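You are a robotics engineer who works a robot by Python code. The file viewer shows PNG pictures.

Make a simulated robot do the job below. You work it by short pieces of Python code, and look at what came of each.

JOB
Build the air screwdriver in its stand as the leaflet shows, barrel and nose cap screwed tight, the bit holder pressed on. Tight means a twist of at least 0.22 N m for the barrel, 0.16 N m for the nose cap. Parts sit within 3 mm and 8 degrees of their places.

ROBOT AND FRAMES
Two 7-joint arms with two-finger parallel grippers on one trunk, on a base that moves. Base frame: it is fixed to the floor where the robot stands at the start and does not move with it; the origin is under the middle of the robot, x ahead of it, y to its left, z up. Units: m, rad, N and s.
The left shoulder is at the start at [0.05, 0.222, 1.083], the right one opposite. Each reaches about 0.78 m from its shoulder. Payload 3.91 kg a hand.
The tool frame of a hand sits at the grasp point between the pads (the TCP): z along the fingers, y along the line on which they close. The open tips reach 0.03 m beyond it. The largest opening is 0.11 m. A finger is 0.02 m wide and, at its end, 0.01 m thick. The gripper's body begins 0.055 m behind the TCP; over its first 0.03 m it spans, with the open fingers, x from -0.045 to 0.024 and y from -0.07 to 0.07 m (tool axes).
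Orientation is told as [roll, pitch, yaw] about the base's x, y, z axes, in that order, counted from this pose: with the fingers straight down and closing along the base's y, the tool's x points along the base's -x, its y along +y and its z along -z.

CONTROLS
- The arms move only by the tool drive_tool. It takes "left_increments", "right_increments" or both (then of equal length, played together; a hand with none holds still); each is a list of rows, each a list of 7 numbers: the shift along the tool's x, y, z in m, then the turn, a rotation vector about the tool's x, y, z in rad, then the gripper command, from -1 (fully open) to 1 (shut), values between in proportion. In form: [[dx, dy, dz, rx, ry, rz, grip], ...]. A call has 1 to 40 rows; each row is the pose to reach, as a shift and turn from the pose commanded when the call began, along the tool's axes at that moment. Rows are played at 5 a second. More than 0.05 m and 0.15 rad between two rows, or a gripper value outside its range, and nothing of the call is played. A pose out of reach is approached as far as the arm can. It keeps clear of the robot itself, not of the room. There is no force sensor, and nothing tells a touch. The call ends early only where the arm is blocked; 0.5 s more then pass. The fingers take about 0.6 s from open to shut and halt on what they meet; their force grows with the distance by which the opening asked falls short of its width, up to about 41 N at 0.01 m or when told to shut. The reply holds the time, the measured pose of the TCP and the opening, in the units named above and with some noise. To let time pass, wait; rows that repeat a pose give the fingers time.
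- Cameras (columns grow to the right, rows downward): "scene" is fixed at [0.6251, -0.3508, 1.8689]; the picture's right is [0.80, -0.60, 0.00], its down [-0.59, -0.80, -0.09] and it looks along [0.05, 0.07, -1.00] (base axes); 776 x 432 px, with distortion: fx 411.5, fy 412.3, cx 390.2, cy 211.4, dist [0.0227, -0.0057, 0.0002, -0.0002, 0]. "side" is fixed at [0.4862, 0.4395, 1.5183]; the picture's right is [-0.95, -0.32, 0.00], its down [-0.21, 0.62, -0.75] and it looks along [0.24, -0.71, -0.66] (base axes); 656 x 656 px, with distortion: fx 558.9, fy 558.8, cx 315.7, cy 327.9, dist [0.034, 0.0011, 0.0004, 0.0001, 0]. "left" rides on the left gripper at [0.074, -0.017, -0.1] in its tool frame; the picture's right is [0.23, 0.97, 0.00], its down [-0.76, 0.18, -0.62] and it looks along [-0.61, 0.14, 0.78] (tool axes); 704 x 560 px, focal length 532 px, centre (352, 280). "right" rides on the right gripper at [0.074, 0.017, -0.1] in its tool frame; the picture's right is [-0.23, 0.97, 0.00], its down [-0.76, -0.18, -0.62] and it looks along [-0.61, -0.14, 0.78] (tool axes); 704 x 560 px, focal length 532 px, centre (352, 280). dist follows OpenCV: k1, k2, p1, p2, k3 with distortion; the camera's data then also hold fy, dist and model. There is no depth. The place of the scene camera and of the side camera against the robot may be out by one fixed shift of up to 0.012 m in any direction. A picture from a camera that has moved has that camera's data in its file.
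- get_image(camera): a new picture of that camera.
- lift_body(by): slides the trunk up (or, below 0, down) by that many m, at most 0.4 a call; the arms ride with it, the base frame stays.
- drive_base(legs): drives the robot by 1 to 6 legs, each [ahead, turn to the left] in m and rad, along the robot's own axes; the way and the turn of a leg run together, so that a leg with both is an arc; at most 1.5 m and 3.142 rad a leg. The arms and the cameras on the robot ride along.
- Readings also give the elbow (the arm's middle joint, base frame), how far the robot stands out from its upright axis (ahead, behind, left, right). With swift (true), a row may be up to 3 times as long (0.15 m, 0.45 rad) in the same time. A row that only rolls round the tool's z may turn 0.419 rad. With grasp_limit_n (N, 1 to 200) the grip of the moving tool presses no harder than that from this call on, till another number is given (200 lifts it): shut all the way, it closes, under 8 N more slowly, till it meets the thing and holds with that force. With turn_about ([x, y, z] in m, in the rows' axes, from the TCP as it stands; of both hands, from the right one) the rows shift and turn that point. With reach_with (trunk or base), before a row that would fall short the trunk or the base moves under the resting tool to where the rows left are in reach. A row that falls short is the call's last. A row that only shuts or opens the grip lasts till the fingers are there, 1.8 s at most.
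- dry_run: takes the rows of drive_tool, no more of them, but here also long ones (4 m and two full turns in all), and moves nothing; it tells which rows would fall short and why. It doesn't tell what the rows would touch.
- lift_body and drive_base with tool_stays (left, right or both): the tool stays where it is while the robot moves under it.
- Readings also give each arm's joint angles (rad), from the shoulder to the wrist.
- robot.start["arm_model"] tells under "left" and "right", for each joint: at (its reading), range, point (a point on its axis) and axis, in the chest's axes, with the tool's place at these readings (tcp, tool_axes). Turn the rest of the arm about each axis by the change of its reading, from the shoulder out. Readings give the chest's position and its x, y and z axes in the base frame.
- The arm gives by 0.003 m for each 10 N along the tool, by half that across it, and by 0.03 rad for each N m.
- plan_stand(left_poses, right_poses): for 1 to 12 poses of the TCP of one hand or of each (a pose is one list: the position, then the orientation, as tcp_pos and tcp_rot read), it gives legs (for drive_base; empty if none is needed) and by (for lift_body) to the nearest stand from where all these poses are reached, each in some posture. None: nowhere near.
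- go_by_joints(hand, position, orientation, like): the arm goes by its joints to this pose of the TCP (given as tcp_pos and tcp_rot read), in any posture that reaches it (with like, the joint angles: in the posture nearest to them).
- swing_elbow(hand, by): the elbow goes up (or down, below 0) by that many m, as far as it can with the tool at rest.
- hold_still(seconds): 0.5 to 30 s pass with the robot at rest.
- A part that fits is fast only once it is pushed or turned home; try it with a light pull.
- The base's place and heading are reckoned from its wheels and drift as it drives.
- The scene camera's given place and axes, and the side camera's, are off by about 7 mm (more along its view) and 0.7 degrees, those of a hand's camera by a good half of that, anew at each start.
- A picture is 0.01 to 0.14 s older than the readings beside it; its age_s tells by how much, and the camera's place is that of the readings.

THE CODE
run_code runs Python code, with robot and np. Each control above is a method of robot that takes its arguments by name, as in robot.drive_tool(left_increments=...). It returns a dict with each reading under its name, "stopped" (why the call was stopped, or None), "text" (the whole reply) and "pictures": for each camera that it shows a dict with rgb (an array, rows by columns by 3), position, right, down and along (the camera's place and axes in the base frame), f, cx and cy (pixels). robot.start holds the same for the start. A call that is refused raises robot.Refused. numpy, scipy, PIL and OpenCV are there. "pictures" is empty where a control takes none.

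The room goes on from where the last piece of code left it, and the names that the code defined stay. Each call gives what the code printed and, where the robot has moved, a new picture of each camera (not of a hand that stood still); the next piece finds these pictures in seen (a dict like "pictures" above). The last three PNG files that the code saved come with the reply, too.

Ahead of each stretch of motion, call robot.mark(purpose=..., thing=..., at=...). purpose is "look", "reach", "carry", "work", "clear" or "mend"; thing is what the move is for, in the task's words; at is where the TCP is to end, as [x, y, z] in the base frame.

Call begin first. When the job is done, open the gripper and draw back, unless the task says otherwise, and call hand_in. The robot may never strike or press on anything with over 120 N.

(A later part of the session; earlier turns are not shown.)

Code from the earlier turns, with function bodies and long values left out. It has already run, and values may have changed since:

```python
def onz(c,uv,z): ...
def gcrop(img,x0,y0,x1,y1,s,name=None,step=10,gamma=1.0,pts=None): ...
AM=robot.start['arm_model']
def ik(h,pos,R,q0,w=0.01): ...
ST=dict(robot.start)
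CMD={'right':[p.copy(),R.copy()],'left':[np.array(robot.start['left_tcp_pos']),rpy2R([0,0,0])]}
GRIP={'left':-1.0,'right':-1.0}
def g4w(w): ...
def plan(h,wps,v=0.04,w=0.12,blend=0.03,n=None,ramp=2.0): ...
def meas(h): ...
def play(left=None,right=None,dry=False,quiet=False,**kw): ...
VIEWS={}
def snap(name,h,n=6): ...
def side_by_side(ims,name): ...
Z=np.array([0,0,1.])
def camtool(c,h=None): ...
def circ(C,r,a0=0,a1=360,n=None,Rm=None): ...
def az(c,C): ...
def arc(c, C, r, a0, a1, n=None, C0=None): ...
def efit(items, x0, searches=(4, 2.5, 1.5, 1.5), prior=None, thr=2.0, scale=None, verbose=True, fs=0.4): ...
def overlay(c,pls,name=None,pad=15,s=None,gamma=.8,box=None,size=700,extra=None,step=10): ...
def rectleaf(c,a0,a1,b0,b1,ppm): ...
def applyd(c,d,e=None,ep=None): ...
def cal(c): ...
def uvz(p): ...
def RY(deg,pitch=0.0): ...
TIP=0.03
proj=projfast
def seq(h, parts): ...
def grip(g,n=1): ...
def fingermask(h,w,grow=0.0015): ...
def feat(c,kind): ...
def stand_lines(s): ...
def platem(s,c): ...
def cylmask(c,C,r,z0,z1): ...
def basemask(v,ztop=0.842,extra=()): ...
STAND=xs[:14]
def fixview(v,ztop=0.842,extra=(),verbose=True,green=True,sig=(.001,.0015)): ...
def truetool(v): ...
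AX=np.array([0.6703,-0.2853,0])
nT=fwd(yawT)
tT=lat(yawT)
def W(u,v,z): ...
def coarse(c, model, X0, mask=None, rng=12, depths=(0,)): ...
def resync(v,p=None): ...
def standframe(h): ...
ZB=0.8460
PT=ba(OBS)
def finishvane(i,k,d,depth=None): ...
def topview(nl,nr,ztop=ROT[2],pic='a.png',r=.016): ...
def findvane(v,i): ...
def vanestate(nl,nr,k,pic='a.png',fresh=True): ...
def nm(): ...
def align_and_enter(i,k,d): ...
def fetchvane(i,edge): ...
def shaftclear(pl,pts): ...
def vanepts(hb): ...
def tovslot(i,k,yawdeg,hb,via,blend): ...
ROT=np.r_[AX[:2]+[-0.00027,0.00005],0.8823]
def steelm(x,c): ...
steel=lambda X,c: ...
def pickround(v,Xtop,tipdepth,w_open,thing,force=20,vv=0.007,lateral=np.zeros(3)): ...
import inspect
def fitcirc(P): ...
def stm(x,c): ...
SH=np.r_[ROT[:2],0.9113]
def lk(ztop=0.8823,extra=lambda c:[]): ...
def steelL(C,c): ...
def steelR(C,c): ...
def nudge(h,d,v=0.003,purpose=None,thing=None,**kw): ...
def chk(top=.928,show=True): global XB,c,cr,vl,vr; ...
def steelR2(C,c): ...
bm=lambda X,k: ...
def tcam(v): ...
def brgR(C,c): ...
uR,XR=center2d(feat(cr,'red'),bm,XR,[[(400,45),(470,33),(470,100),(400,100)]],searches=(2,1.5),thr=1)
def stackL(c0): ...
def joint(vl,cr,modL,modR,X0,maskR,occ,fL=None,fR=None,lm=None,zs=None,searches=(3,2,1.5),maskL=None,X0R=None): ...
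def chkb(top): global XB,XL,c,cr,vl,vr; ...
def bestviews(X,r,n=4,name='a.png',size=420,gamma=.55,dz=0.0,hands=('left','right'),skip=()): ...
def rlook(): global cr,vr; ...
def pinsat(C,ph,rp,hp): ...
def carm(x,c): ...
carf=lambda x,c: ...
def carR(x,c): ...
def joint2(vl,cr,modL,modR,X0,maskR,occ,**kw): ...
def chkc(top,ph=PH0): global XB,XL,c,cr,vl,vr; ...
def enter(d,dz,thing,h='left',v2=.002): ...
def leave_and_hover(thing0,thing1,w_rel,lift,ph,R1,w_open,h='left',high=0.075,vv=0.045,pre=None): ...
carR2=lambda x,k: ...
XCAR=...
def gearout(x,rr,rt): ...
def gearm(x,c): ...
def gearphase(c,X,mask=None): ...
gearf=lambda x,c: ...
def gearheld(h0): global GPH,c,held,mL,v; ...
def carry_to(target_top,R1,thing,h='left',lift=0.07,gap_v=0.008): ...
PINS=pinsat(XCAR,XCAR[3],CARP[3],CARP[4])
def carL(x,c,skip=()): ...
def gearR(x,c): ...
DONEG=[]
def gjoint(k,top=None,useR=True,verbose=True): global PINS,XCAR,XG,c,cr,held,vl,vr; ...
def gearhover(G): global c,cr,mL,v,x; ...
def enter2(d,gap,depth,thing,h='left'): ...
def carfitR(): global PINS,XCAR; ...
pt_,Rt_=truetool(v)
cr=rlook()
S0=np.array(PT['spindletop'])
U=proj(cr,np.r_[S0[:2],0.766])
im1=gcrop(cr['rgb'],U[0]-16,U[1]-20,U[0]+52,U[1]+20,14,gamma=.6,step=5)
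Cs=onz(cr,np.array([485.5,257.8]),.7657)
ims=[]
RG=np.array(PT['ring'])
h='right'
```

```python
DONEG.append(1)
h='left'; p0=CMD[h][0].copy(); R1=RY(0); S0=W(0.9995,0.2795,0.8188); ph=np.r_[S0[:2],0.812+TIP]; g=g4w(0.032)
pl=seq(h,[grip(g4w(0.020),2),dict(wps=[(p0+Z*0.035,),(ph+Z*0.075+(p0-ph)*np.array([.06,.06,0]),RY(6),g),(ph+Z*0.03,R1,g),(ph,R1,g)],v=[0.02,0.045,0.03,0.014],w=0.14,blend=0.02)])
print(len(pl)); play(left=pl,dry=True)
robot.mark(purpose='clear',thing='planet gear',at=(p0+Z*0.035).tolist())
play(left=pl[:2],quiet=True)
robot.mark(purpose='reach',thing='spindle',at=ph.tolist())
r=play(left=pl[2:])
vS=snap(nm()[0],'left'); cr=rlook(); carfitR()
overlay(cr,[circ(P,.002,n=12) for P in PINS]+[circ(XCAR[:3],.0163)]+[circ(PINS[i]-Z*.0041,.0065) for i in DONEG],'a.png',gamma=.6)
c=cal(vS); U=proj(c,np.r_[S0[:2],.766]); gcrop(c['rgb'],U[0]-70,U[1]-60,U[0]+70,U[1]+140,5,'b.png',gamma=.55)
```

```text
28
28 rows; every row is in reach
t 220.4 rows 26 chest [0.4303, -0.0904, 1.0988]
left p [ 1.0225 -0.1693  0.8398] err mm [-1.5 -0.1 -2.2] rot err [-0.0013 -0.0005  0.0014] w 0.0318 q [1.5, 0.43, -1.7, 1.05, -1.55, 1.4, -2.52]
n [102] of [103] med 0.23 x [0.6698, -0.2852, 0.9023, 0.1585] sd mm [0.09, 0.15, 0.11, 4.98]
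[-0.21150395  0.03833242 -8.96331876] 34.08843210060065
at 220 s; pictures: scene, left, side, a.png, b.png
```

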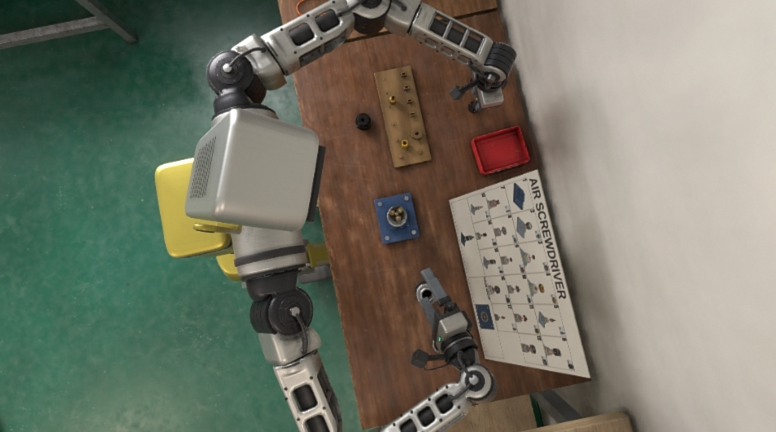

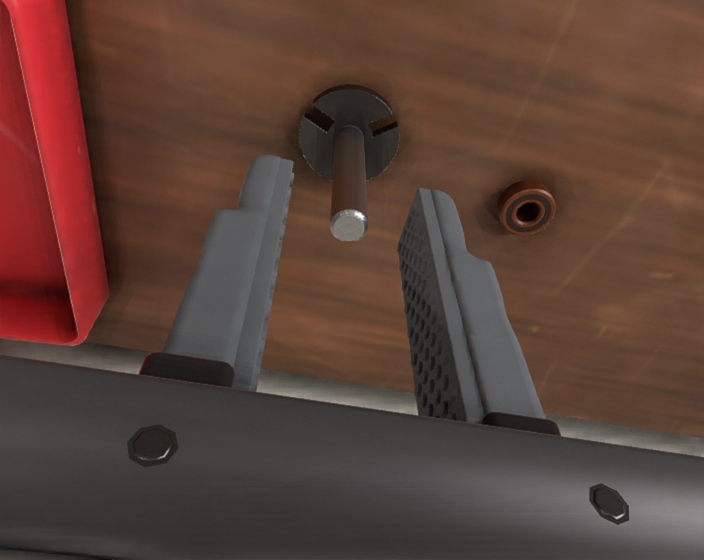

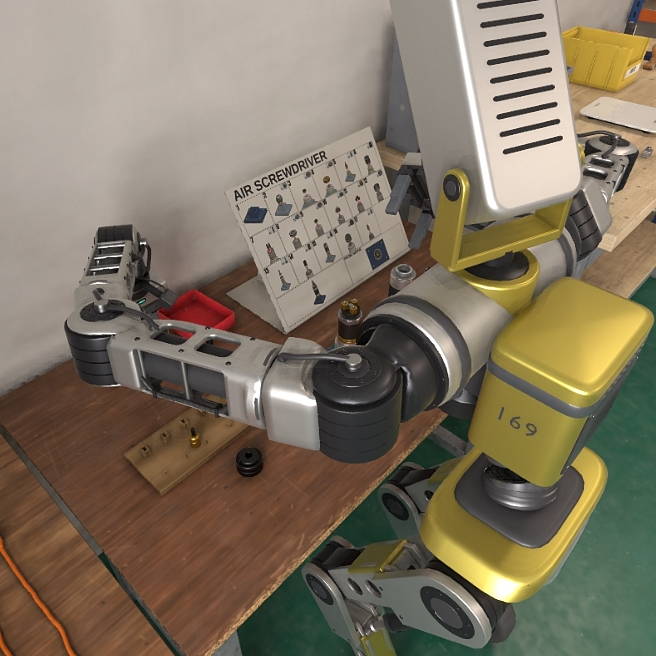

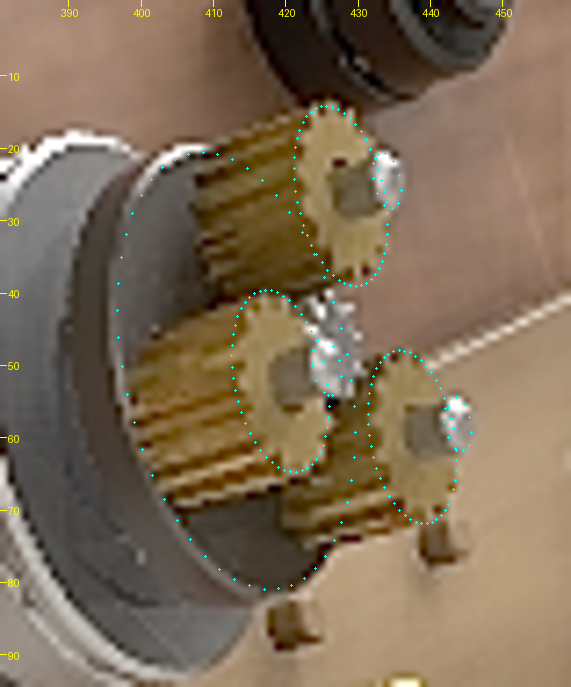

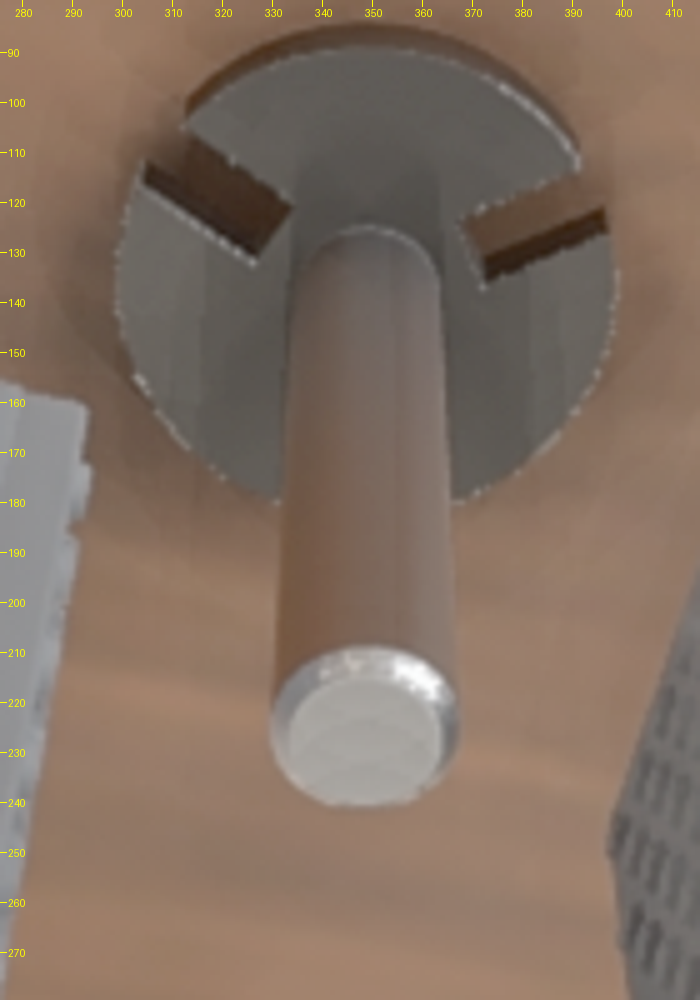

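```python
def handpts(h,g):
    w=(1-g)*0.055; P=[]
    for s in(-1,1):
        for x in(-.01,0,.01):
            for z in np.linspace(.03,-.055,12):
                for y in(0,.010 if z>.005 else .016): P.append([x,s*(w/2+y),z])
    for x in np.linspace(-.045,.024,5):
        for y in np.linspace(-.07,.07,9):
            for z in(-.055,-.085): P.append([x,y,z])
    cy=-.017 if h=='left' else .017
    for dx in(-.02,.03):
        for dy in(-.03,.03):
            for dz in(.005,-.04): P.append([.074+dx,cy+dy,-.1+dz])
    return np.array(P)
def clearance(h,pl,obst):
    out={}; pl=[(CMD[h][0],CMD[h][1],GRIP[h])]+list(pl)
    for i,(p,R,g) in enumerate(pl):
        P=p+handpts(h,g)@R.T
        for k,(C,r,zt) in obst.items():
            dr=np.linalg.norm(P[:,:2]-C[:2],axis=1)-r; dz=P[:,2]-zt
            d=np.where((dr>0)&(dz>0),np.hypot(dr,dz),np.maximum(dr,dz)).min()
            if d<out.get(k,(9,))[0]: out[k]=(round(d*1000,1)/1000,i)
        u=P@nT-(W(0,0,0)@nT); vv=P@tT-(W(0,0,0)@tT); k=(vv<.05)&(vv>-.39)&(P[:,2]<1.03)
        if k.any():
            d=((.875+.58*(P[k,2]-.762))-u[k]).min()*.865
            if d<out.get('leaflet',(9,))[0]: out['leaflet']=(round(d,4),i)
    return out
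BR=np.array(PT['barrel']); RG=W(0.7705,-0.318,0.780); h='right'; p0,R0=CMD[h]; R1=RY(-25); ph=RG+Z*(.014+TIP); g=g4w(.062)
pl=plan(h,[(ph+Z*.11+tT*.02,RY(-20),g),(ph+Z*.04,R1,g),(ph,R1,g)],v=[.035,.03,.015],w=.11,blend=.04)
print(len(pl),clearance(h,pl,{'barrel':(BR,.026,.87)})); play(right=pl,dry=True)
```

```text
17 {'barrel': (np.float64(0.0453), 2), 'leaflet': (np.float64(0.0836), 17)}
17 rows; every row is in reach
at 220 s; pictures: scene, side
```

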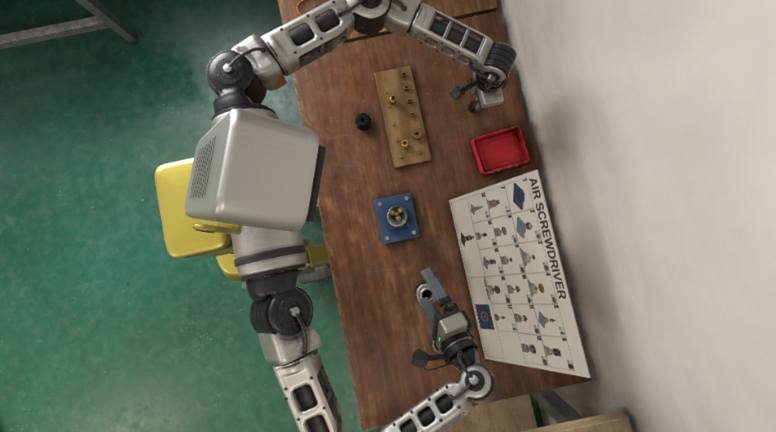

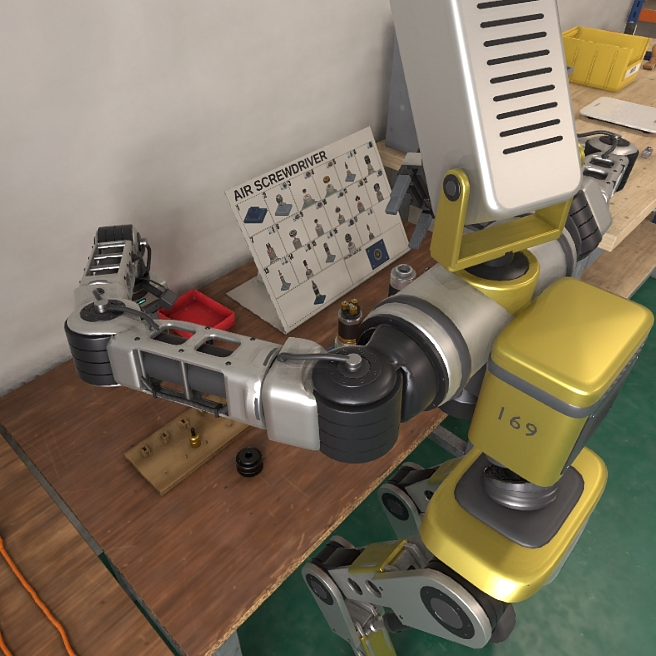

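```python
OBSPOSE=[x.copy() for x in CMD['right']]
vside0=snap('S1','side')
robot.mark(purpose='reach',thing='ring gear',at=ph.tolist())
r=play(right=pl)
v=snap(nm()[1],'right'); c=cal(v); U=proj(c,RG); gcrop(c['rgb'],U[0]-95,U[1]-100,U[0]+95,U[1]+85,5,'a.png',gamma=.6,pts=proj(c,circ(RG,.021)))
print(CMD['right'][0],meas('right')[0],camtool(v)[0])
```

```text
t 224.2 rows 17 chest [0.4303, -0.0904, 1.0988]
right p [ 0.5617 -0.6124  0.8228] err mm [-2.2  1.5 -1.2] rot err [-0.0003  0.005   0.0028] w 0.0621 q [0.73, 1.52, -1.0, 1.96, -1.71, 1.34, -2.26]
[ 0.56386275 -0.61388358  0.824     ] [ 0.5617 -0.6124  0.8228] [ 0.56118129 -0.61364928  0.82277615]
at 224 s; pictures: scene, right, side, a.png
```

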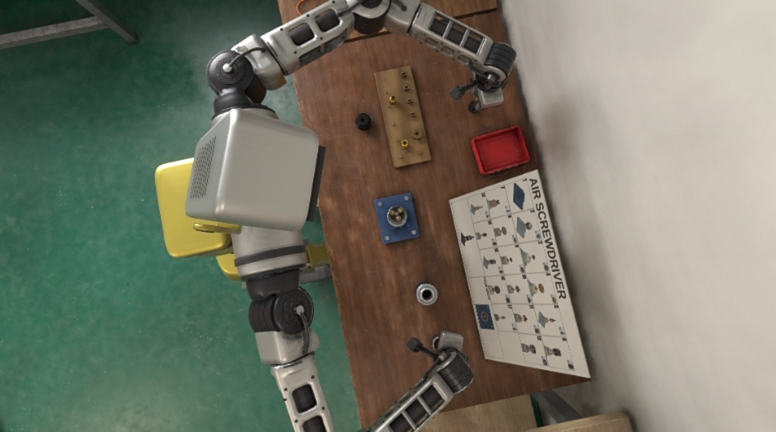

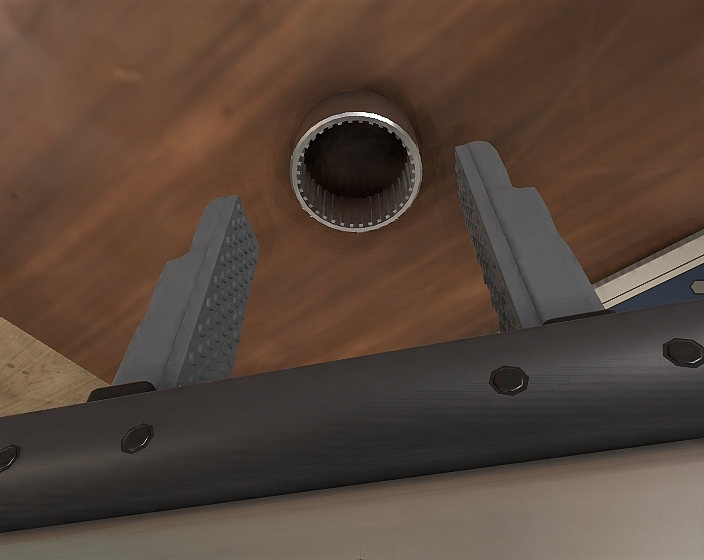

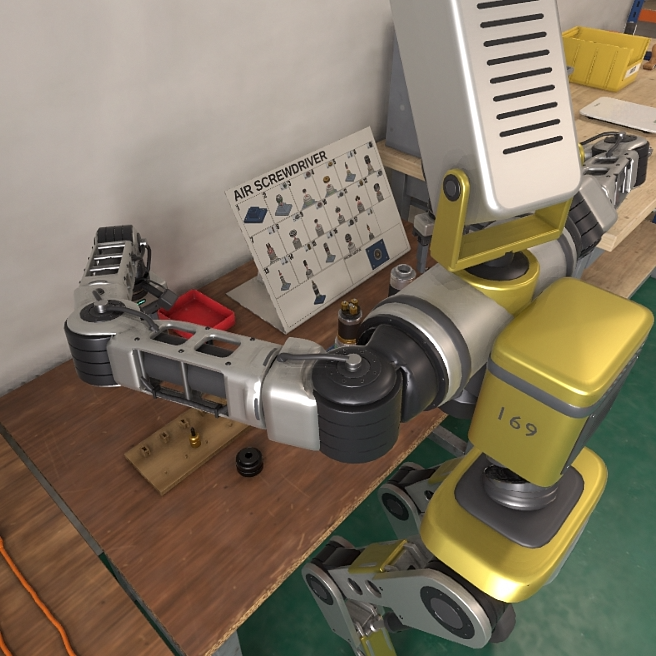

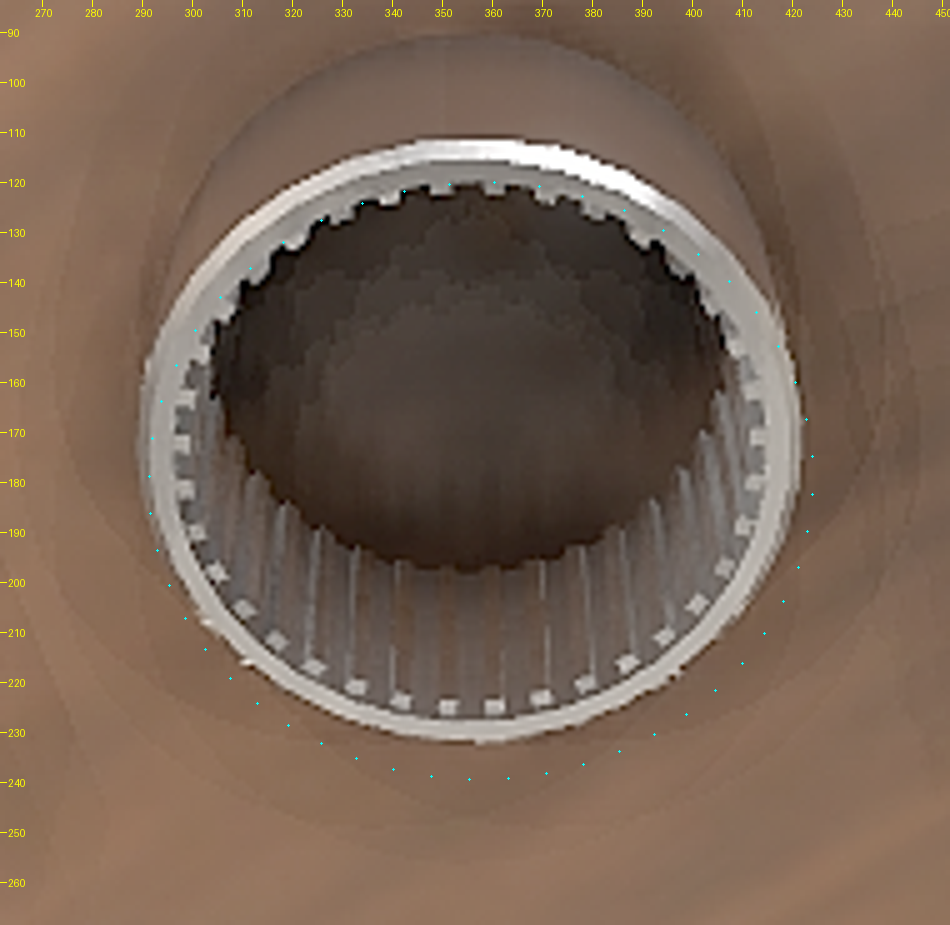

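```python
def ringm(x,c):
    C=np.array(x[:3]); H,rt,rr,rf=x[3:7]
    return [arc(c,C-Z*.0008,.021,-75,75),arc(c,C,rt,-50,50),arc(c,C,rf,115,245),arc(c,C,rr,110,250),arc(c,C-Z*H,.021,-60,60)]
Xi=onz(c,np.array([355.5,173.5]),RG[2])
x=efit([(c,ringm)],np.r_[Xi,.019,.0202,.0188,.0203],searches=(3,2,1.5,1.2),thr=1)
RINGP=x[3:].copy(); pt_,Rt_=truetool(v); print('tool',Rt_.T@(x[:3]-pt_)*1000,'bottom z',x[2]-x[3],uvz(x[:3]))
overlay(c,ringm(x,c)+[circ(x[:3],.0175,n=90)],'a.png',gamma=.6,size=1000)
```

```text
Traceback (most recent call last):
  File "code143", line 6, in <module>
    x=efit([(c,ringm)],np.r_[Xi,.019,.0202,.0188,.0203],searches=(3,2,1.5,1.2),thr=1)
  File "code18", line 64, in efit
    sol=least_squares(res,x,loss='cauchy' if prior is None else 'soft_l1',f_scale=fs if s<3 else 1.0,x_scale=scale if scale is not None else 1e-3,diff_step=None); x=sol.x
  File "code18", line 61, in res
    c=cams(it,x); u=proj(c,np.vstack(it[1](x,c))); o.append((((u-E)*N).sum(1))[ok])
                                                               ~^~
ValueError: operands could not be broadcast together with shapes (89,2) (90,2)
at 224 s; pictures: none, as the robot has not moved
```

```python
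def arc(c,C,r,a0,a1,n=None,C0=None):
    n=n or max(6,int(abs(a1-a0)/7)); b=az(c,C if C0 is None else C0); return circ(C,r,b+a0,b+a1,n)
x=efit([(c,ringm)],np.r_[Xi,.019,.0202,.0188,.0203],searches=(3,2,1.5,1.2),thr=1)
RINGP=x[3:].copy(); pt_,Rt_=truetool(v); print('tool',Rt_.T@(x[:3]-pt_)*1000,'bottom z',x[2]-x[3],uvz(x[:3]))
overlay(c,ringm(x,c)+[circ(x[:3],.0175,n=90)],'a.png',gamma=.6,size=1000)
```

```text
n [85] of [90] med 0.12 x [0.5624, -0.6125, 0.779, 0.0226, 0.0212, 0.0189, 0.0189] sd mm [0.1, 0.18, 0.56, 0.33, 0.06, 0.14, 0.15]
tool [-3.33310464e-02  1.78436077e+00  4.37578728e+01] bottom z 0.756420042887286 [ 0.7686 -0.3173  0.779 ]
at 224 s; pictures: a.png
```

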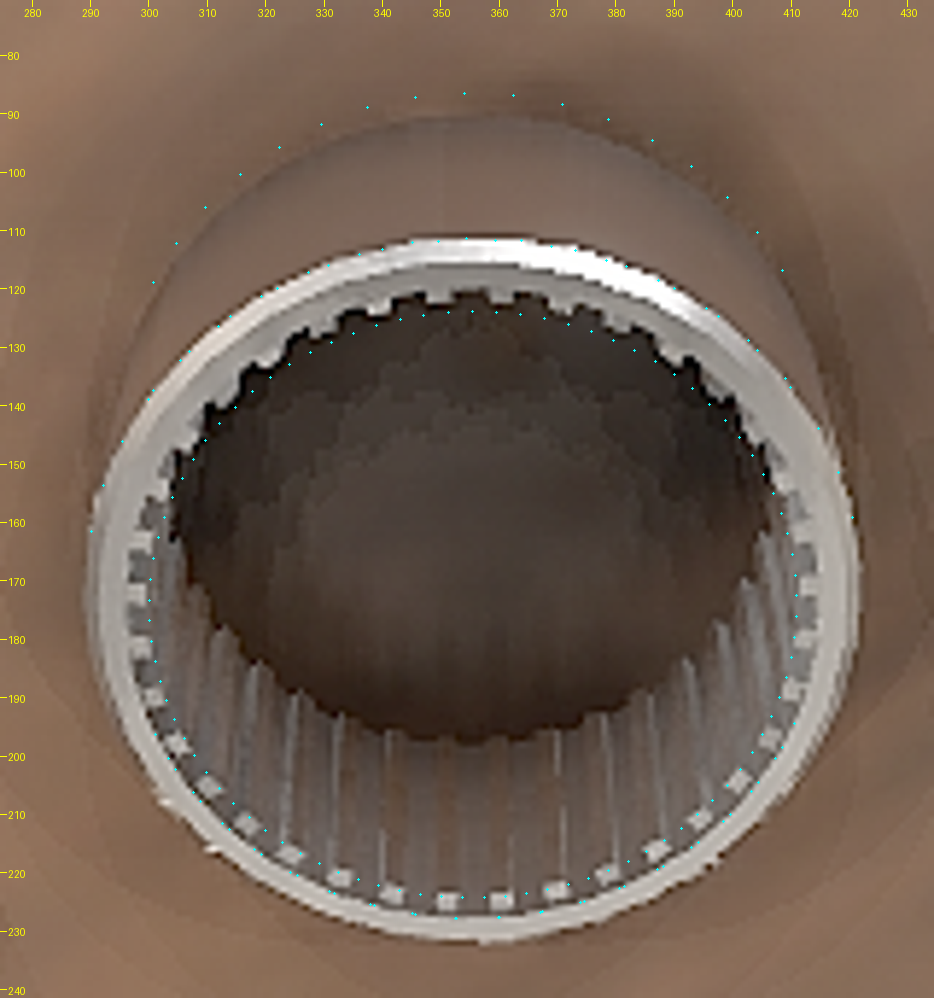

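```python
for z in (0.778,0.779,0.780):
    o=[]
    for nme,S in [('root',[(355,120.3),(355,227.6),(296.5,172),(415,172)]),('flat',[(355,115.6),(355,231.5),(292.5,172),(419,172)]),('tips',[(355,122.8),(355,223.2),(299.5,172),(411.5,172)]),('out',[(355,111.5),(289.7,170),(421.7,170)])]:
        a,b,e=fitcirc([onz(c,np.array(u,float),z-(.0008 if nme=='out' else 0)) for u in S]); o.append((nme,np.round(a,4).tolist(),round(b*1000,2),round(e*1000,2)))
    print(z,o)
a,_,_=fitcirc([onz(c,np.array(u,float),0.779) for u in [(355,120.3),(355,227.6),(296.5,172),(415,172)]])
x=efit([(c,ringm)],np.r_[a,.779,.019,.0202,.0188,.0202],searches=(1.5,1.2,1.2),thr=1)
RINGP=x[3:].copy(); print('tool',Rt_.T@(x[:3]-pt_)*1000,'bottom z',x[2]-x[3],uvz(x[:3]))
overlay(c,ringm(x,c)+[circ(x[:3],.0176,n=90)],'a.png',gamma=.6,size=1000)
```

```text
0.778 [('root', [0.5627, -0.613], np.float64(18.84), np.float64(0.01)), ('flat', [0.5628, -0.6131], np.float64(20.22), np.float64(0.12)), ('tips', [0.5624, -0.6126], np.float64(17.67), np.float64(0.12)), ('out', [0.5627, -0.6129], np.float64(21.04), np.float64(0.0))]
0.779 [('root', [0.5625, -0.6125], np.float64(18.71), np.float64(0.01)), ('flat', [0.5625, -0.6126], np.float64(20.09), np.float64(0.12)), ('tips', [0.5622, -0.6121], np.float64(17.55), np.float64(0.12)), ('out', [0.5624, -0.6124], np.float64(20.91), np.float64(0.0))]
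0.78 [('root', [0.5622, -0.6121], np.float64(18.59), np.float64(0.01)), ('flat', [0.5623, -0.6122], np.float64(19.96), np.float64(0.11)), ('tips', [0.5619, -0.6117], np.float64(17.44), np.float64(0.12)), ('out', [0.5622, -0.612], np.float64(20.77), np.float64(0.0))]
n [90] of [90] med 0.11 x [0.5623, -0.6124, 0.7793, 0.0191, 0.0201, 0.0188, 0.0203] sd mm [0.1, 0.18, 0.55, 0.21, 0.05, 0.14, 0.15]
tool [ 0.04446962  1.7784289  43.50740559] bottom z 0.7601208572236454 [ 0.7685 -0.3173  0.7793]
at 224 s; pictures: a.png
```

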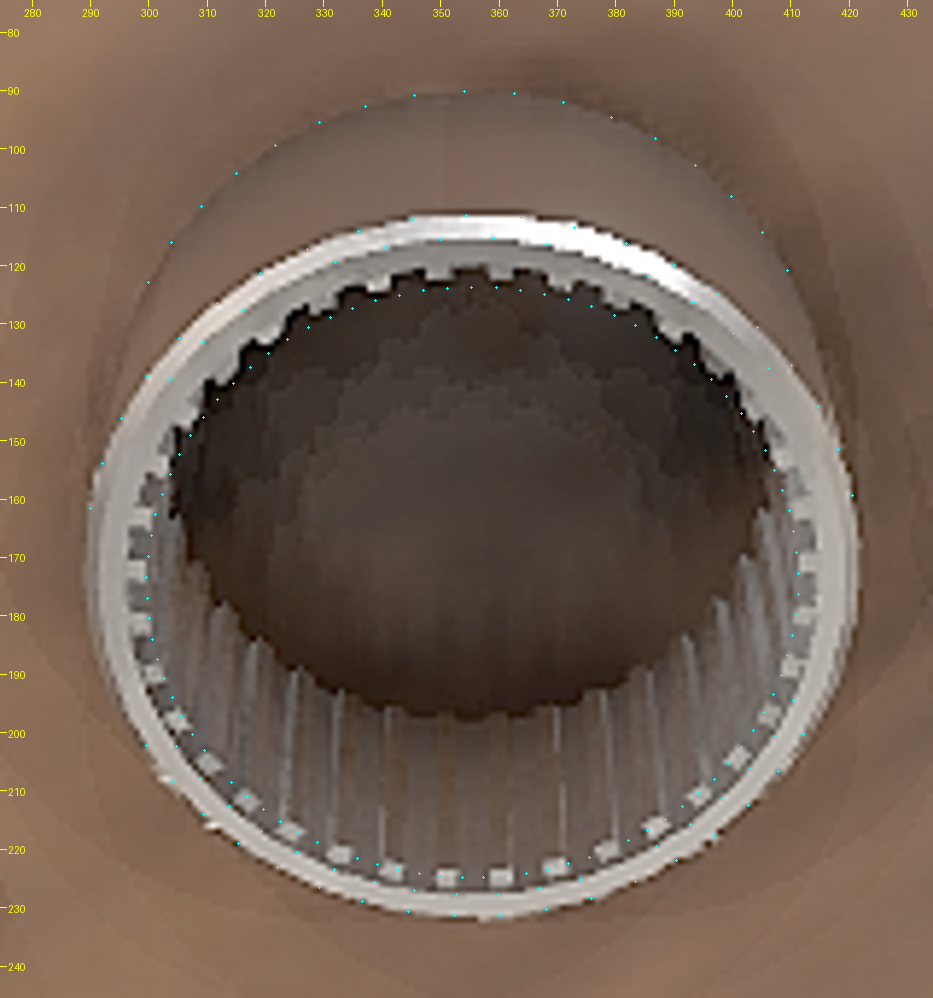

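```python
def pickround(v,Xtop,tipdepth,w_open,thing,force=20,vv=0.007,lateral=np.zeros(3)):
    h=v['hand']; resync(v); pg=np.r_[Xtop[:2],Xtop[2]-tipdepth+TIP]+lateral; sh=pg-CMD[h][0]; print('shift',(sh*1000).round(1))
    assert np.linalg.norm(sh[:2])<0.005
    robot.mark(purpose='reach',thing=thing,at=pg.tolist())
    return play(**{h:seq(h,[dict(wps=[(pg-Z*sh[2]*0.55,),(pg,None,g4w(w_open))],v=vv,blend=0.003,ramp=1.5),grip(None),grip(1.0)])},grasp_limit_n=force)
r=pickround(v,x[:3],0.013,0.052,'ring gear',force=18,vv=.008)
v=snap(nm()[1],'right'); c=cal(v); mR=fingermask('right',v['w'],.001); pt_,Rt_=truetool(v)
ringf=lambda x,c: ringm(np.r_[x[:3],RINGP],c)
X0=coarse(c,ringf,pt_+Rt_@np.array([0,0,.017]),mR,rng=8,depths=(-.002,0,.002))
x=efit([(c,ringf,mR)],X0,searches=(2,1.5,1.2),thr=1); held=Rt_.T@(x-pt_); print('held',held*1000)
overlay(c,ringf(x,c),'a.png',gamma=.6,size=900,pad=25)
```

```text
shift [  1.1   1.2 -26.5]
t 226.4 rows 7 chest [0.4303, -0.0904, 1.0988]
right p [ 0.5626 -0.6109  0.7967] err mm [0.3 1.5 0.4] rot err [-0.005  -0.0003  0.0027] w 0.0406 q [0.69, 1.49, -1.03, 1.93, -1.76, 1.28, -2.25]
n [80] of [90] med 0.15 x [0.5633, -0.6114, 0.7802] sd mm [0.04, 0.06, 0.11]
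held [ 0.1041051   0.04541951 16.86267575]
at 226 s; pictures: scene, right, side, a.png
```

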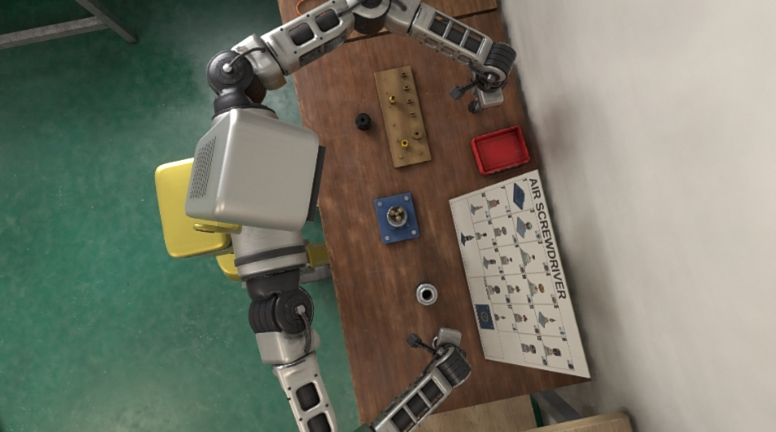

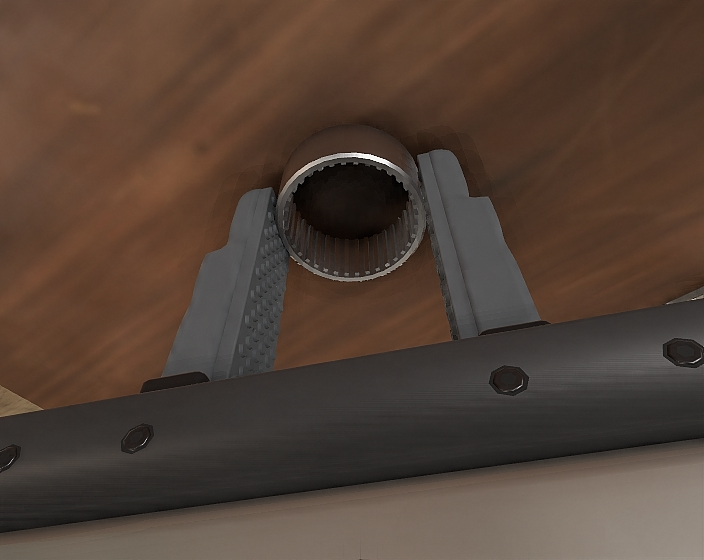

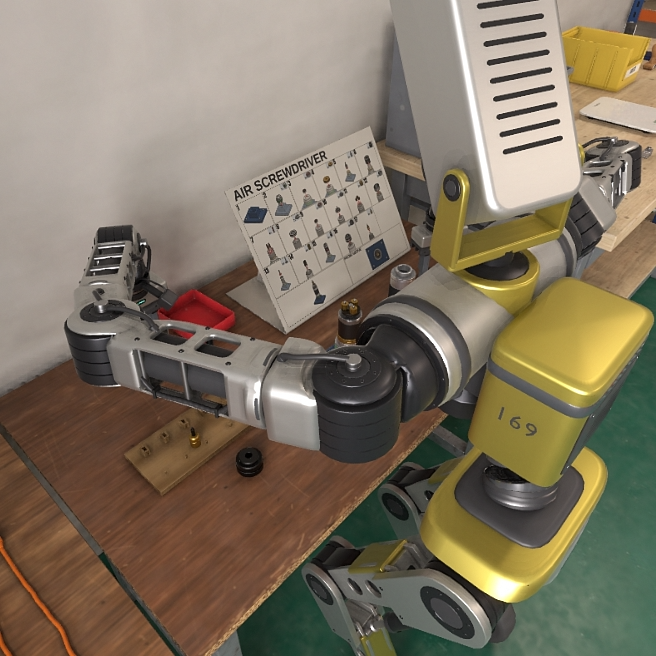

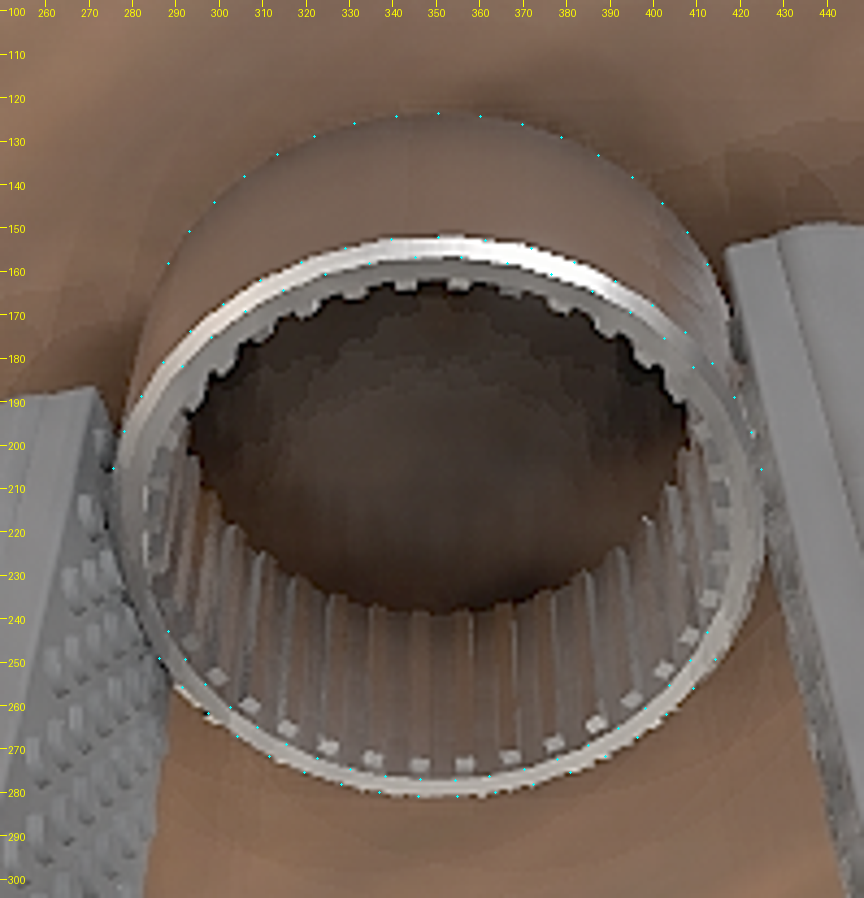

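```python
h='right'; RH=RINGP[0]; standframe(h); p0,R0=CMD[h]; R1=RY(10); ZG=0.9121
pt=np.r_[ROT[:2],ZG+.0045+RH]-R1@held
pl=plan(h,[(p0+Z*0.15,),(pt+Z*0.03+(p0-pt)*np.array([.15,.15,0]),R1),(pt+Z*0.014,R1),(pt,R1)],v=[0.035,0.045,0.03,0.008],blend=0.04)
print(len(pl),clearance(h,pl,{'barrel':(BR,.036,.876),'stack':(AX,.021,.917)})); 
robot.mark(purpose='carry',thing='ring gear',at=pt.tolist())
r=play(right=pl)
vr=snap(nm()[1],'right'); vs=snap('S2','side')
c=fixview(vr,0.847,extra=[cylmask(cal(vr),AX,.024,ZB,.94)],green=False); pt_,Rt_=truetool(vr); X0=pt_+Rt_@held; print((X0-SH)*1000)
cs=cal(vs); U=proj(cs,SH)
side_by_side([overlay(c,ringf(X0,c)+stackL(c)+[circ(P,.002,n=12) for P in PINS],gamma=.6,size=900),gcrop(cs['rgb'],U[0]-35,U[1]-35,U[0]+35,U[1]+45,11,gamma=.7)],'a.png')
```

```text
17 {'barrel': (np.float64(0.034), 0), 'stack': (np.float64(0.0056), 17), 'leaflet': (np.float64(0.0745), 0)}
t 230.1 rows 17 chest [0.4288, -0.0921, 1.0932]
right p [ 0.6685 -0.2836  0.9501] err mm [-1.6  1.7 -2.5] rot err [ 0.0008  0.0029 -0.0001] w 0.0406 q [1.56, 0.54, -1.38, 2.24, -1.46, 1.73, -1.61]
fix right [ 0.6  0.5  0.4  0.2 -0.4  0.2] n [41, 36] true-cmd [-0.98  1.81 -1.84] [1.5 2.4 2.8]
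[-1.01879698  1.83931116 22.60120614]
at 230 s; pictures: scene, right, side, a.png
```

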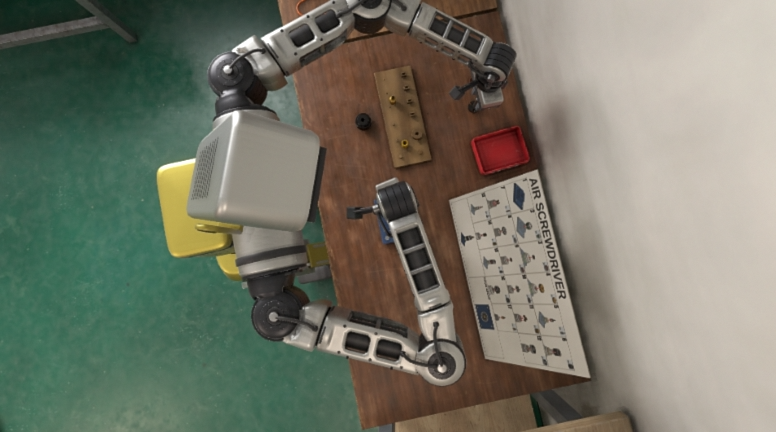

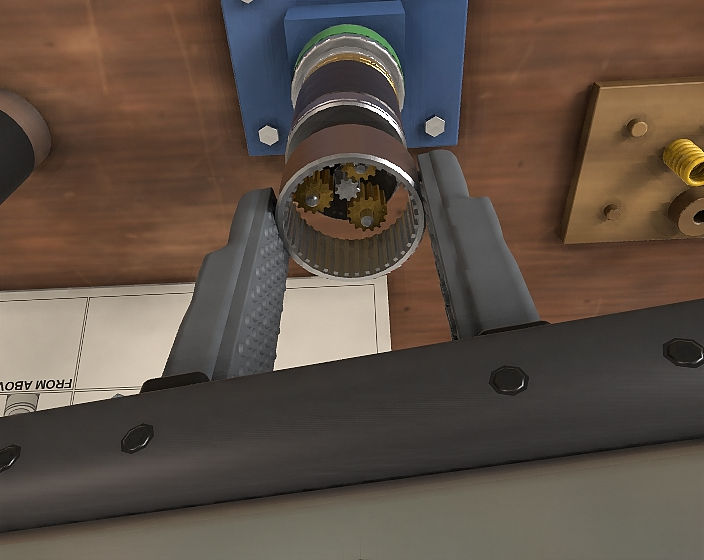

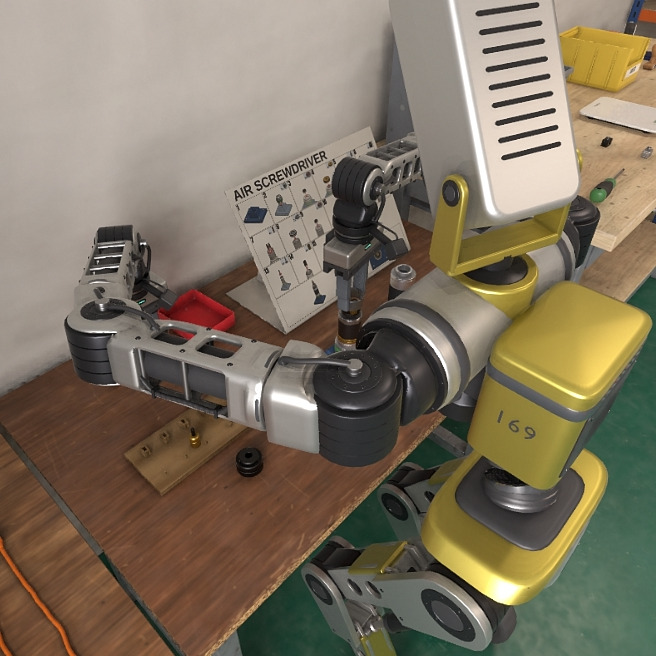

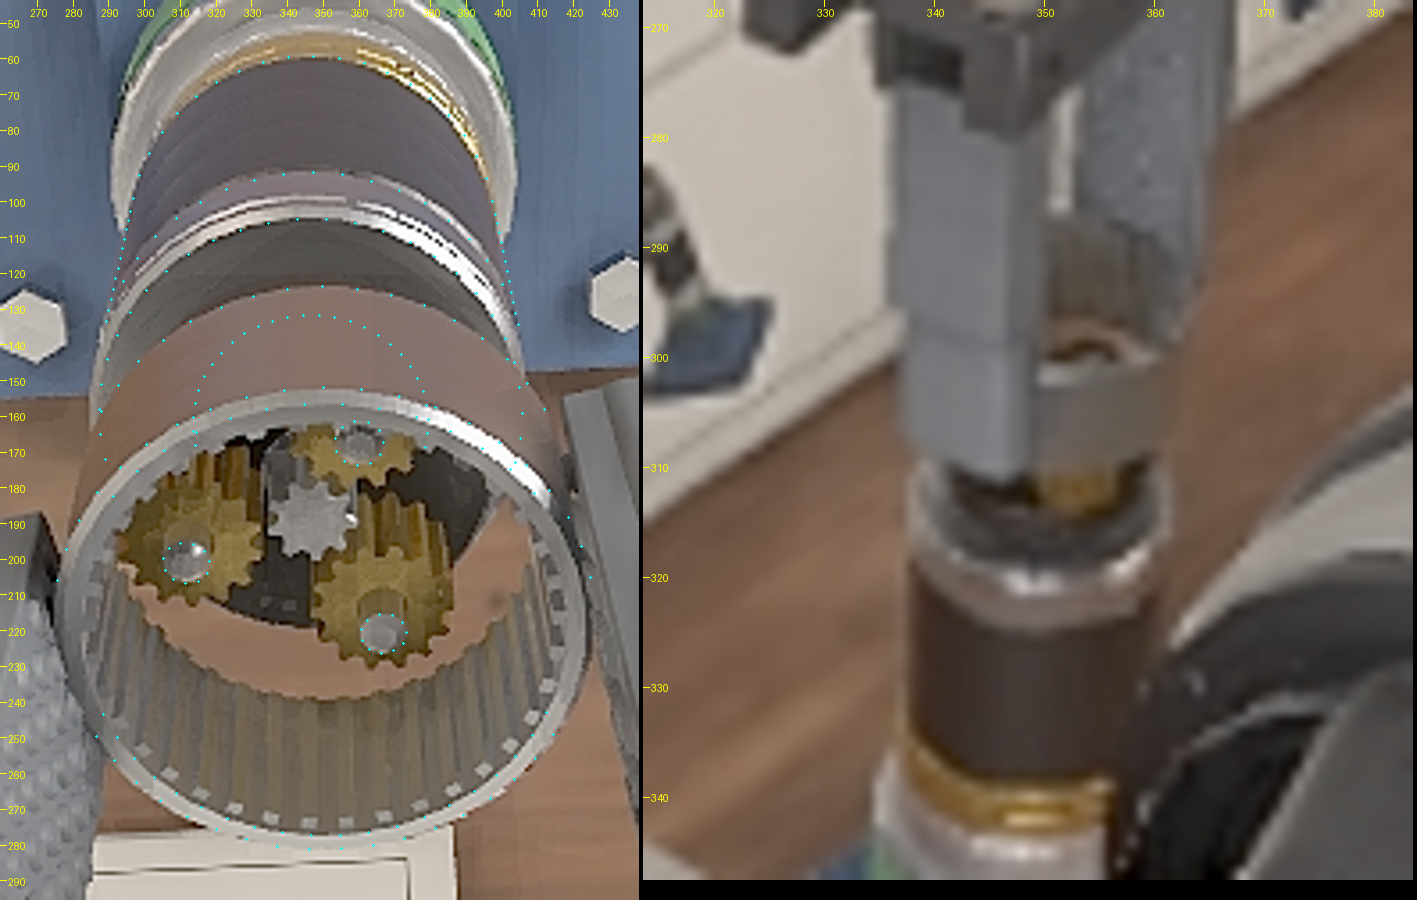

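```python
def hjoint(v,part,X0,occ,lm,pic='a.png',searches=(3,2,1.5,1.2),pscale=None,zprior=None,fpart=None,show=True,partmask=None):
    # one hand camera: its pose from the stand and near landmarks, and the held part
    h=v['hand']; fixview(v,0.847,extra=[cylmask(cal(v),AX,.026,ZB,.90)]+occ(cal(v)),green=False,verbose=False)
    e0=v.pop('e'); c0=cal(v); c0['pos0']=c0['position']; v['e']=e0; c1=cal(v); pt_,Rt_=truetool(v)
    if callable(X0): X0=X0(pt_,Rt_)
    oc=occ(c1); m=basemask(v,0.847,[cylmask(c1,AX,.026,ZB,.90)]+oc); fm=fingermask(h,v['w'],.001)
    mk=lambda q:(lambda x: applyd(q,np.zeros(6),x[:6])); LM=lm(c1,oc)
    it=[(mk(feat(c0,'blue')),lambda x,c:platem(STAND,c),m),(mk(c0),lambda x,c:stand_lines(STAND)[1],m),(mk(feat(c0,fpart) if fpart else c0),lambda x,c:part(x[6:],c),fm+(partmask(c1) if partmask else []))]
    for L,mm in LM: it.append((mk(c0),(lambda L:lambda x,c:L)(L),fm+mm))
    def prior(x):
        o=x[:6]/([.001]*3+[.0015]*3)*0.8
        if zprior: v['e']=x[:6]; p,R=truetool(v); o=np.r_[o,((R.T@(x[6:9]-p))[2]-held[2])/zprior*.4]
        return o
    x=efit(it,np.r_[e0,X0],prior=prior,searches=searches,thr=1.0,scale=np.r_[[1e-3]*9,pscale if pscale is not None else []],verbose=False)
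    v['e']=x[:6]; c=cal(v); c['pos0']=c['position']; pt_,Rt_=truetool(v)
    print('n',[int(o[2].sum()) for o in efit.obs],'X-SH',((x[6:9]-SH)*1000).round(2),'z',x[8].round(4),'in tool',(Rt_.T@(x[6:9]-pt_)*1000).round(2),'true-cmd',((pt_-v['cmd'][0])*1000).round(2))
    if show: overlay(c,part(x[6:],c)+sum([L for L,_ in LM],[]),pic,gamma=.6,size=900)
    return c,x[6:]
def ringchk():
    global vr,c,XR
    vr=snap(nm()[1],'right'); p,R=camtool(vr); X=p+R@held
    occ=lambda c:[cylmask(c,X,.0222,X[2]-RH-.001,X[2])]
    lm=lambda c,oc:[([q for i,q in enumerate(stackL(c)) if i!=1],oc),([circ(P,.002,n=14) for P in (PINS[0],PINS[2])],[])]
    c,XR=hjoint(vr,ringf,lambda p,R:p+R@held,occ,lm,zprior=.0003)
ringchk()
```

```text
n [40, 30, 80, 78, 28] X-SH [-0.88  1.89 22.75] z 0.9341 in tool [ 0.08  0.04 16.78] true-cmd [-0.84  1.88 -1.78]
at 230 s; pictures: a.png
```

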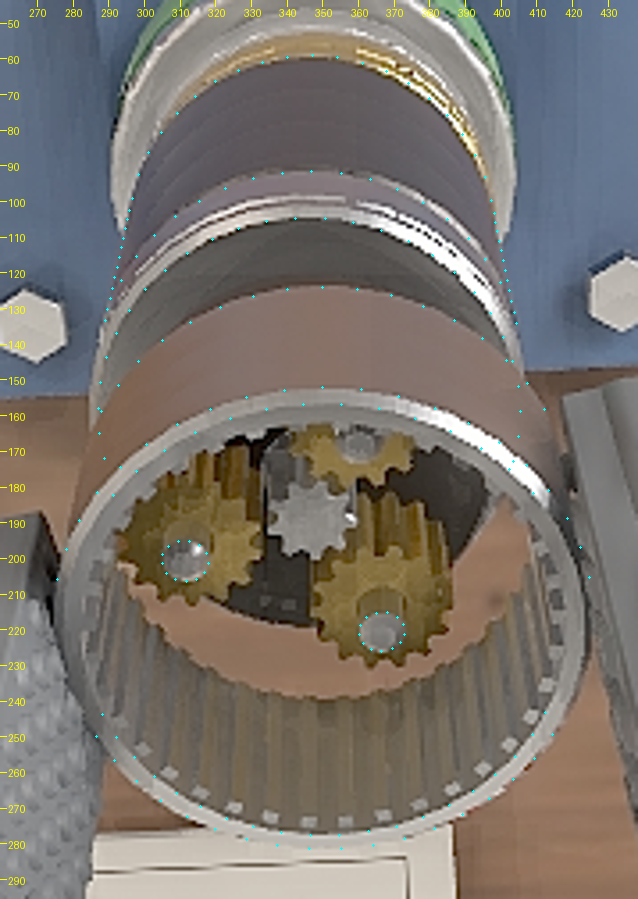

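```python
r=nudge('right',[.00055,-.0016,-.001],v=0.0015,purpose='carry',thing='ring gear')
ringchk()
```

```text
t 230.8 rows 3 chest [0.4287, -0.0921, 1.0932]
right p [ 0.6685 -0.2847  0.9513] err mm [-2.2  2.2 -0.3] rot err [ 0.0005  0.0019 -0.0011] w 0.0406 q [1.56, 0.55, -1.37, 2.23, -1.46, 1.73, -1.62]
n [39, 31, 80, 80, 28] X-SH [ 0.23 -0.24 22.8 ] z 0.9341 in tool [ 0.11  0.05 16.7 ] true-cmd [-0.28  1.34 -0.8 ]
at 231 s; pictures: scene, side, a.png
```

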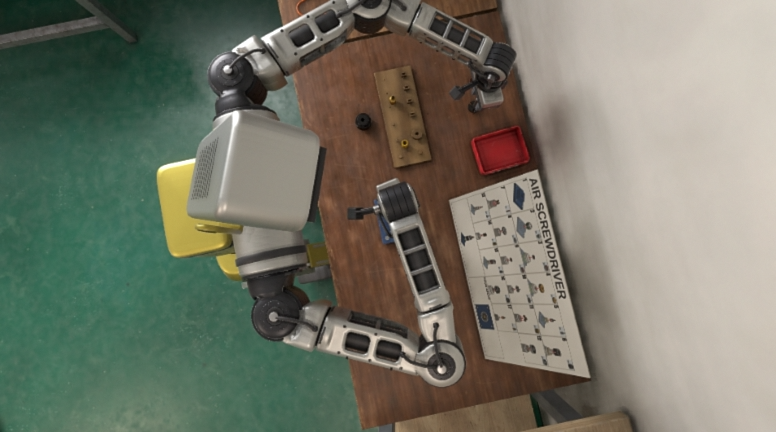

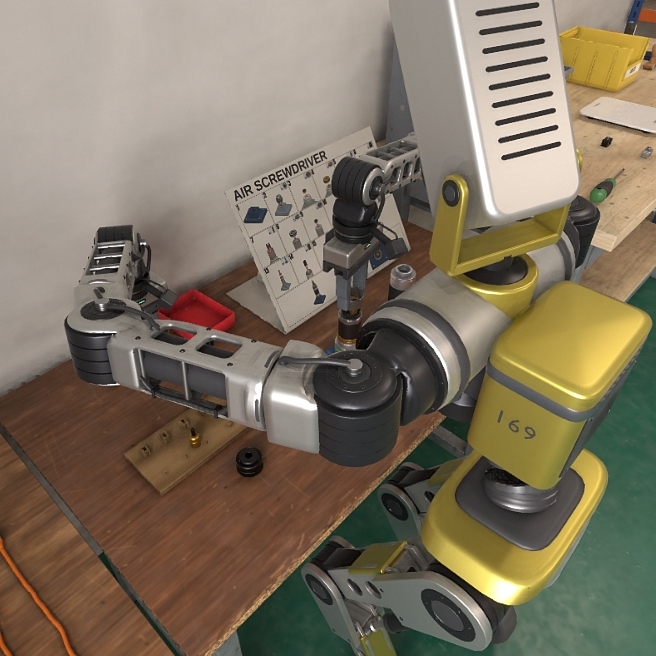

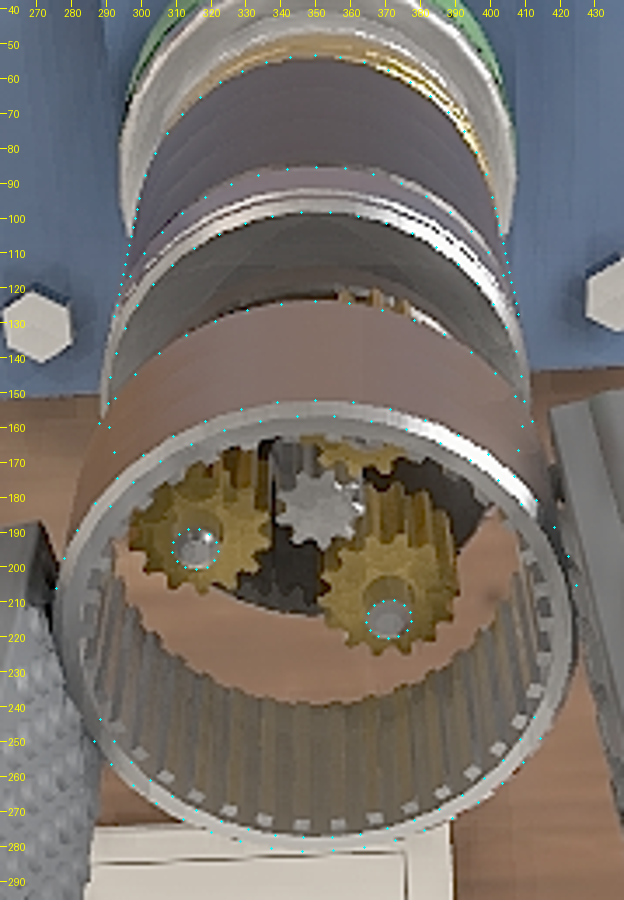

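```python
r=enter2([-.0003,.0003],.0029,.0035,'ring gear',h='right')
ringchk()
```

```text
t 232.3 rows 6 chest [0.4288, -0.092, 1.0932]
right p [ 0.6685 -0.2845  0.944 ] err mm [-1.9  2.1 -1.2] rot err [ 0.0005  0.0019 -0.0001] w 0.0406 q [1.54, 0.55, -1.39, 2.24, -1.48, 1.72, -1.62]
n [40, 30, 80, 74, 26] X-SH [-0.22  0.43 15.98] z 0.9273 in tool [ 0.07  0.03 16.82] true-cmd [-0.45  1.75 -1.11]
at 232 s; pictures: scene, right, side, a.png
```

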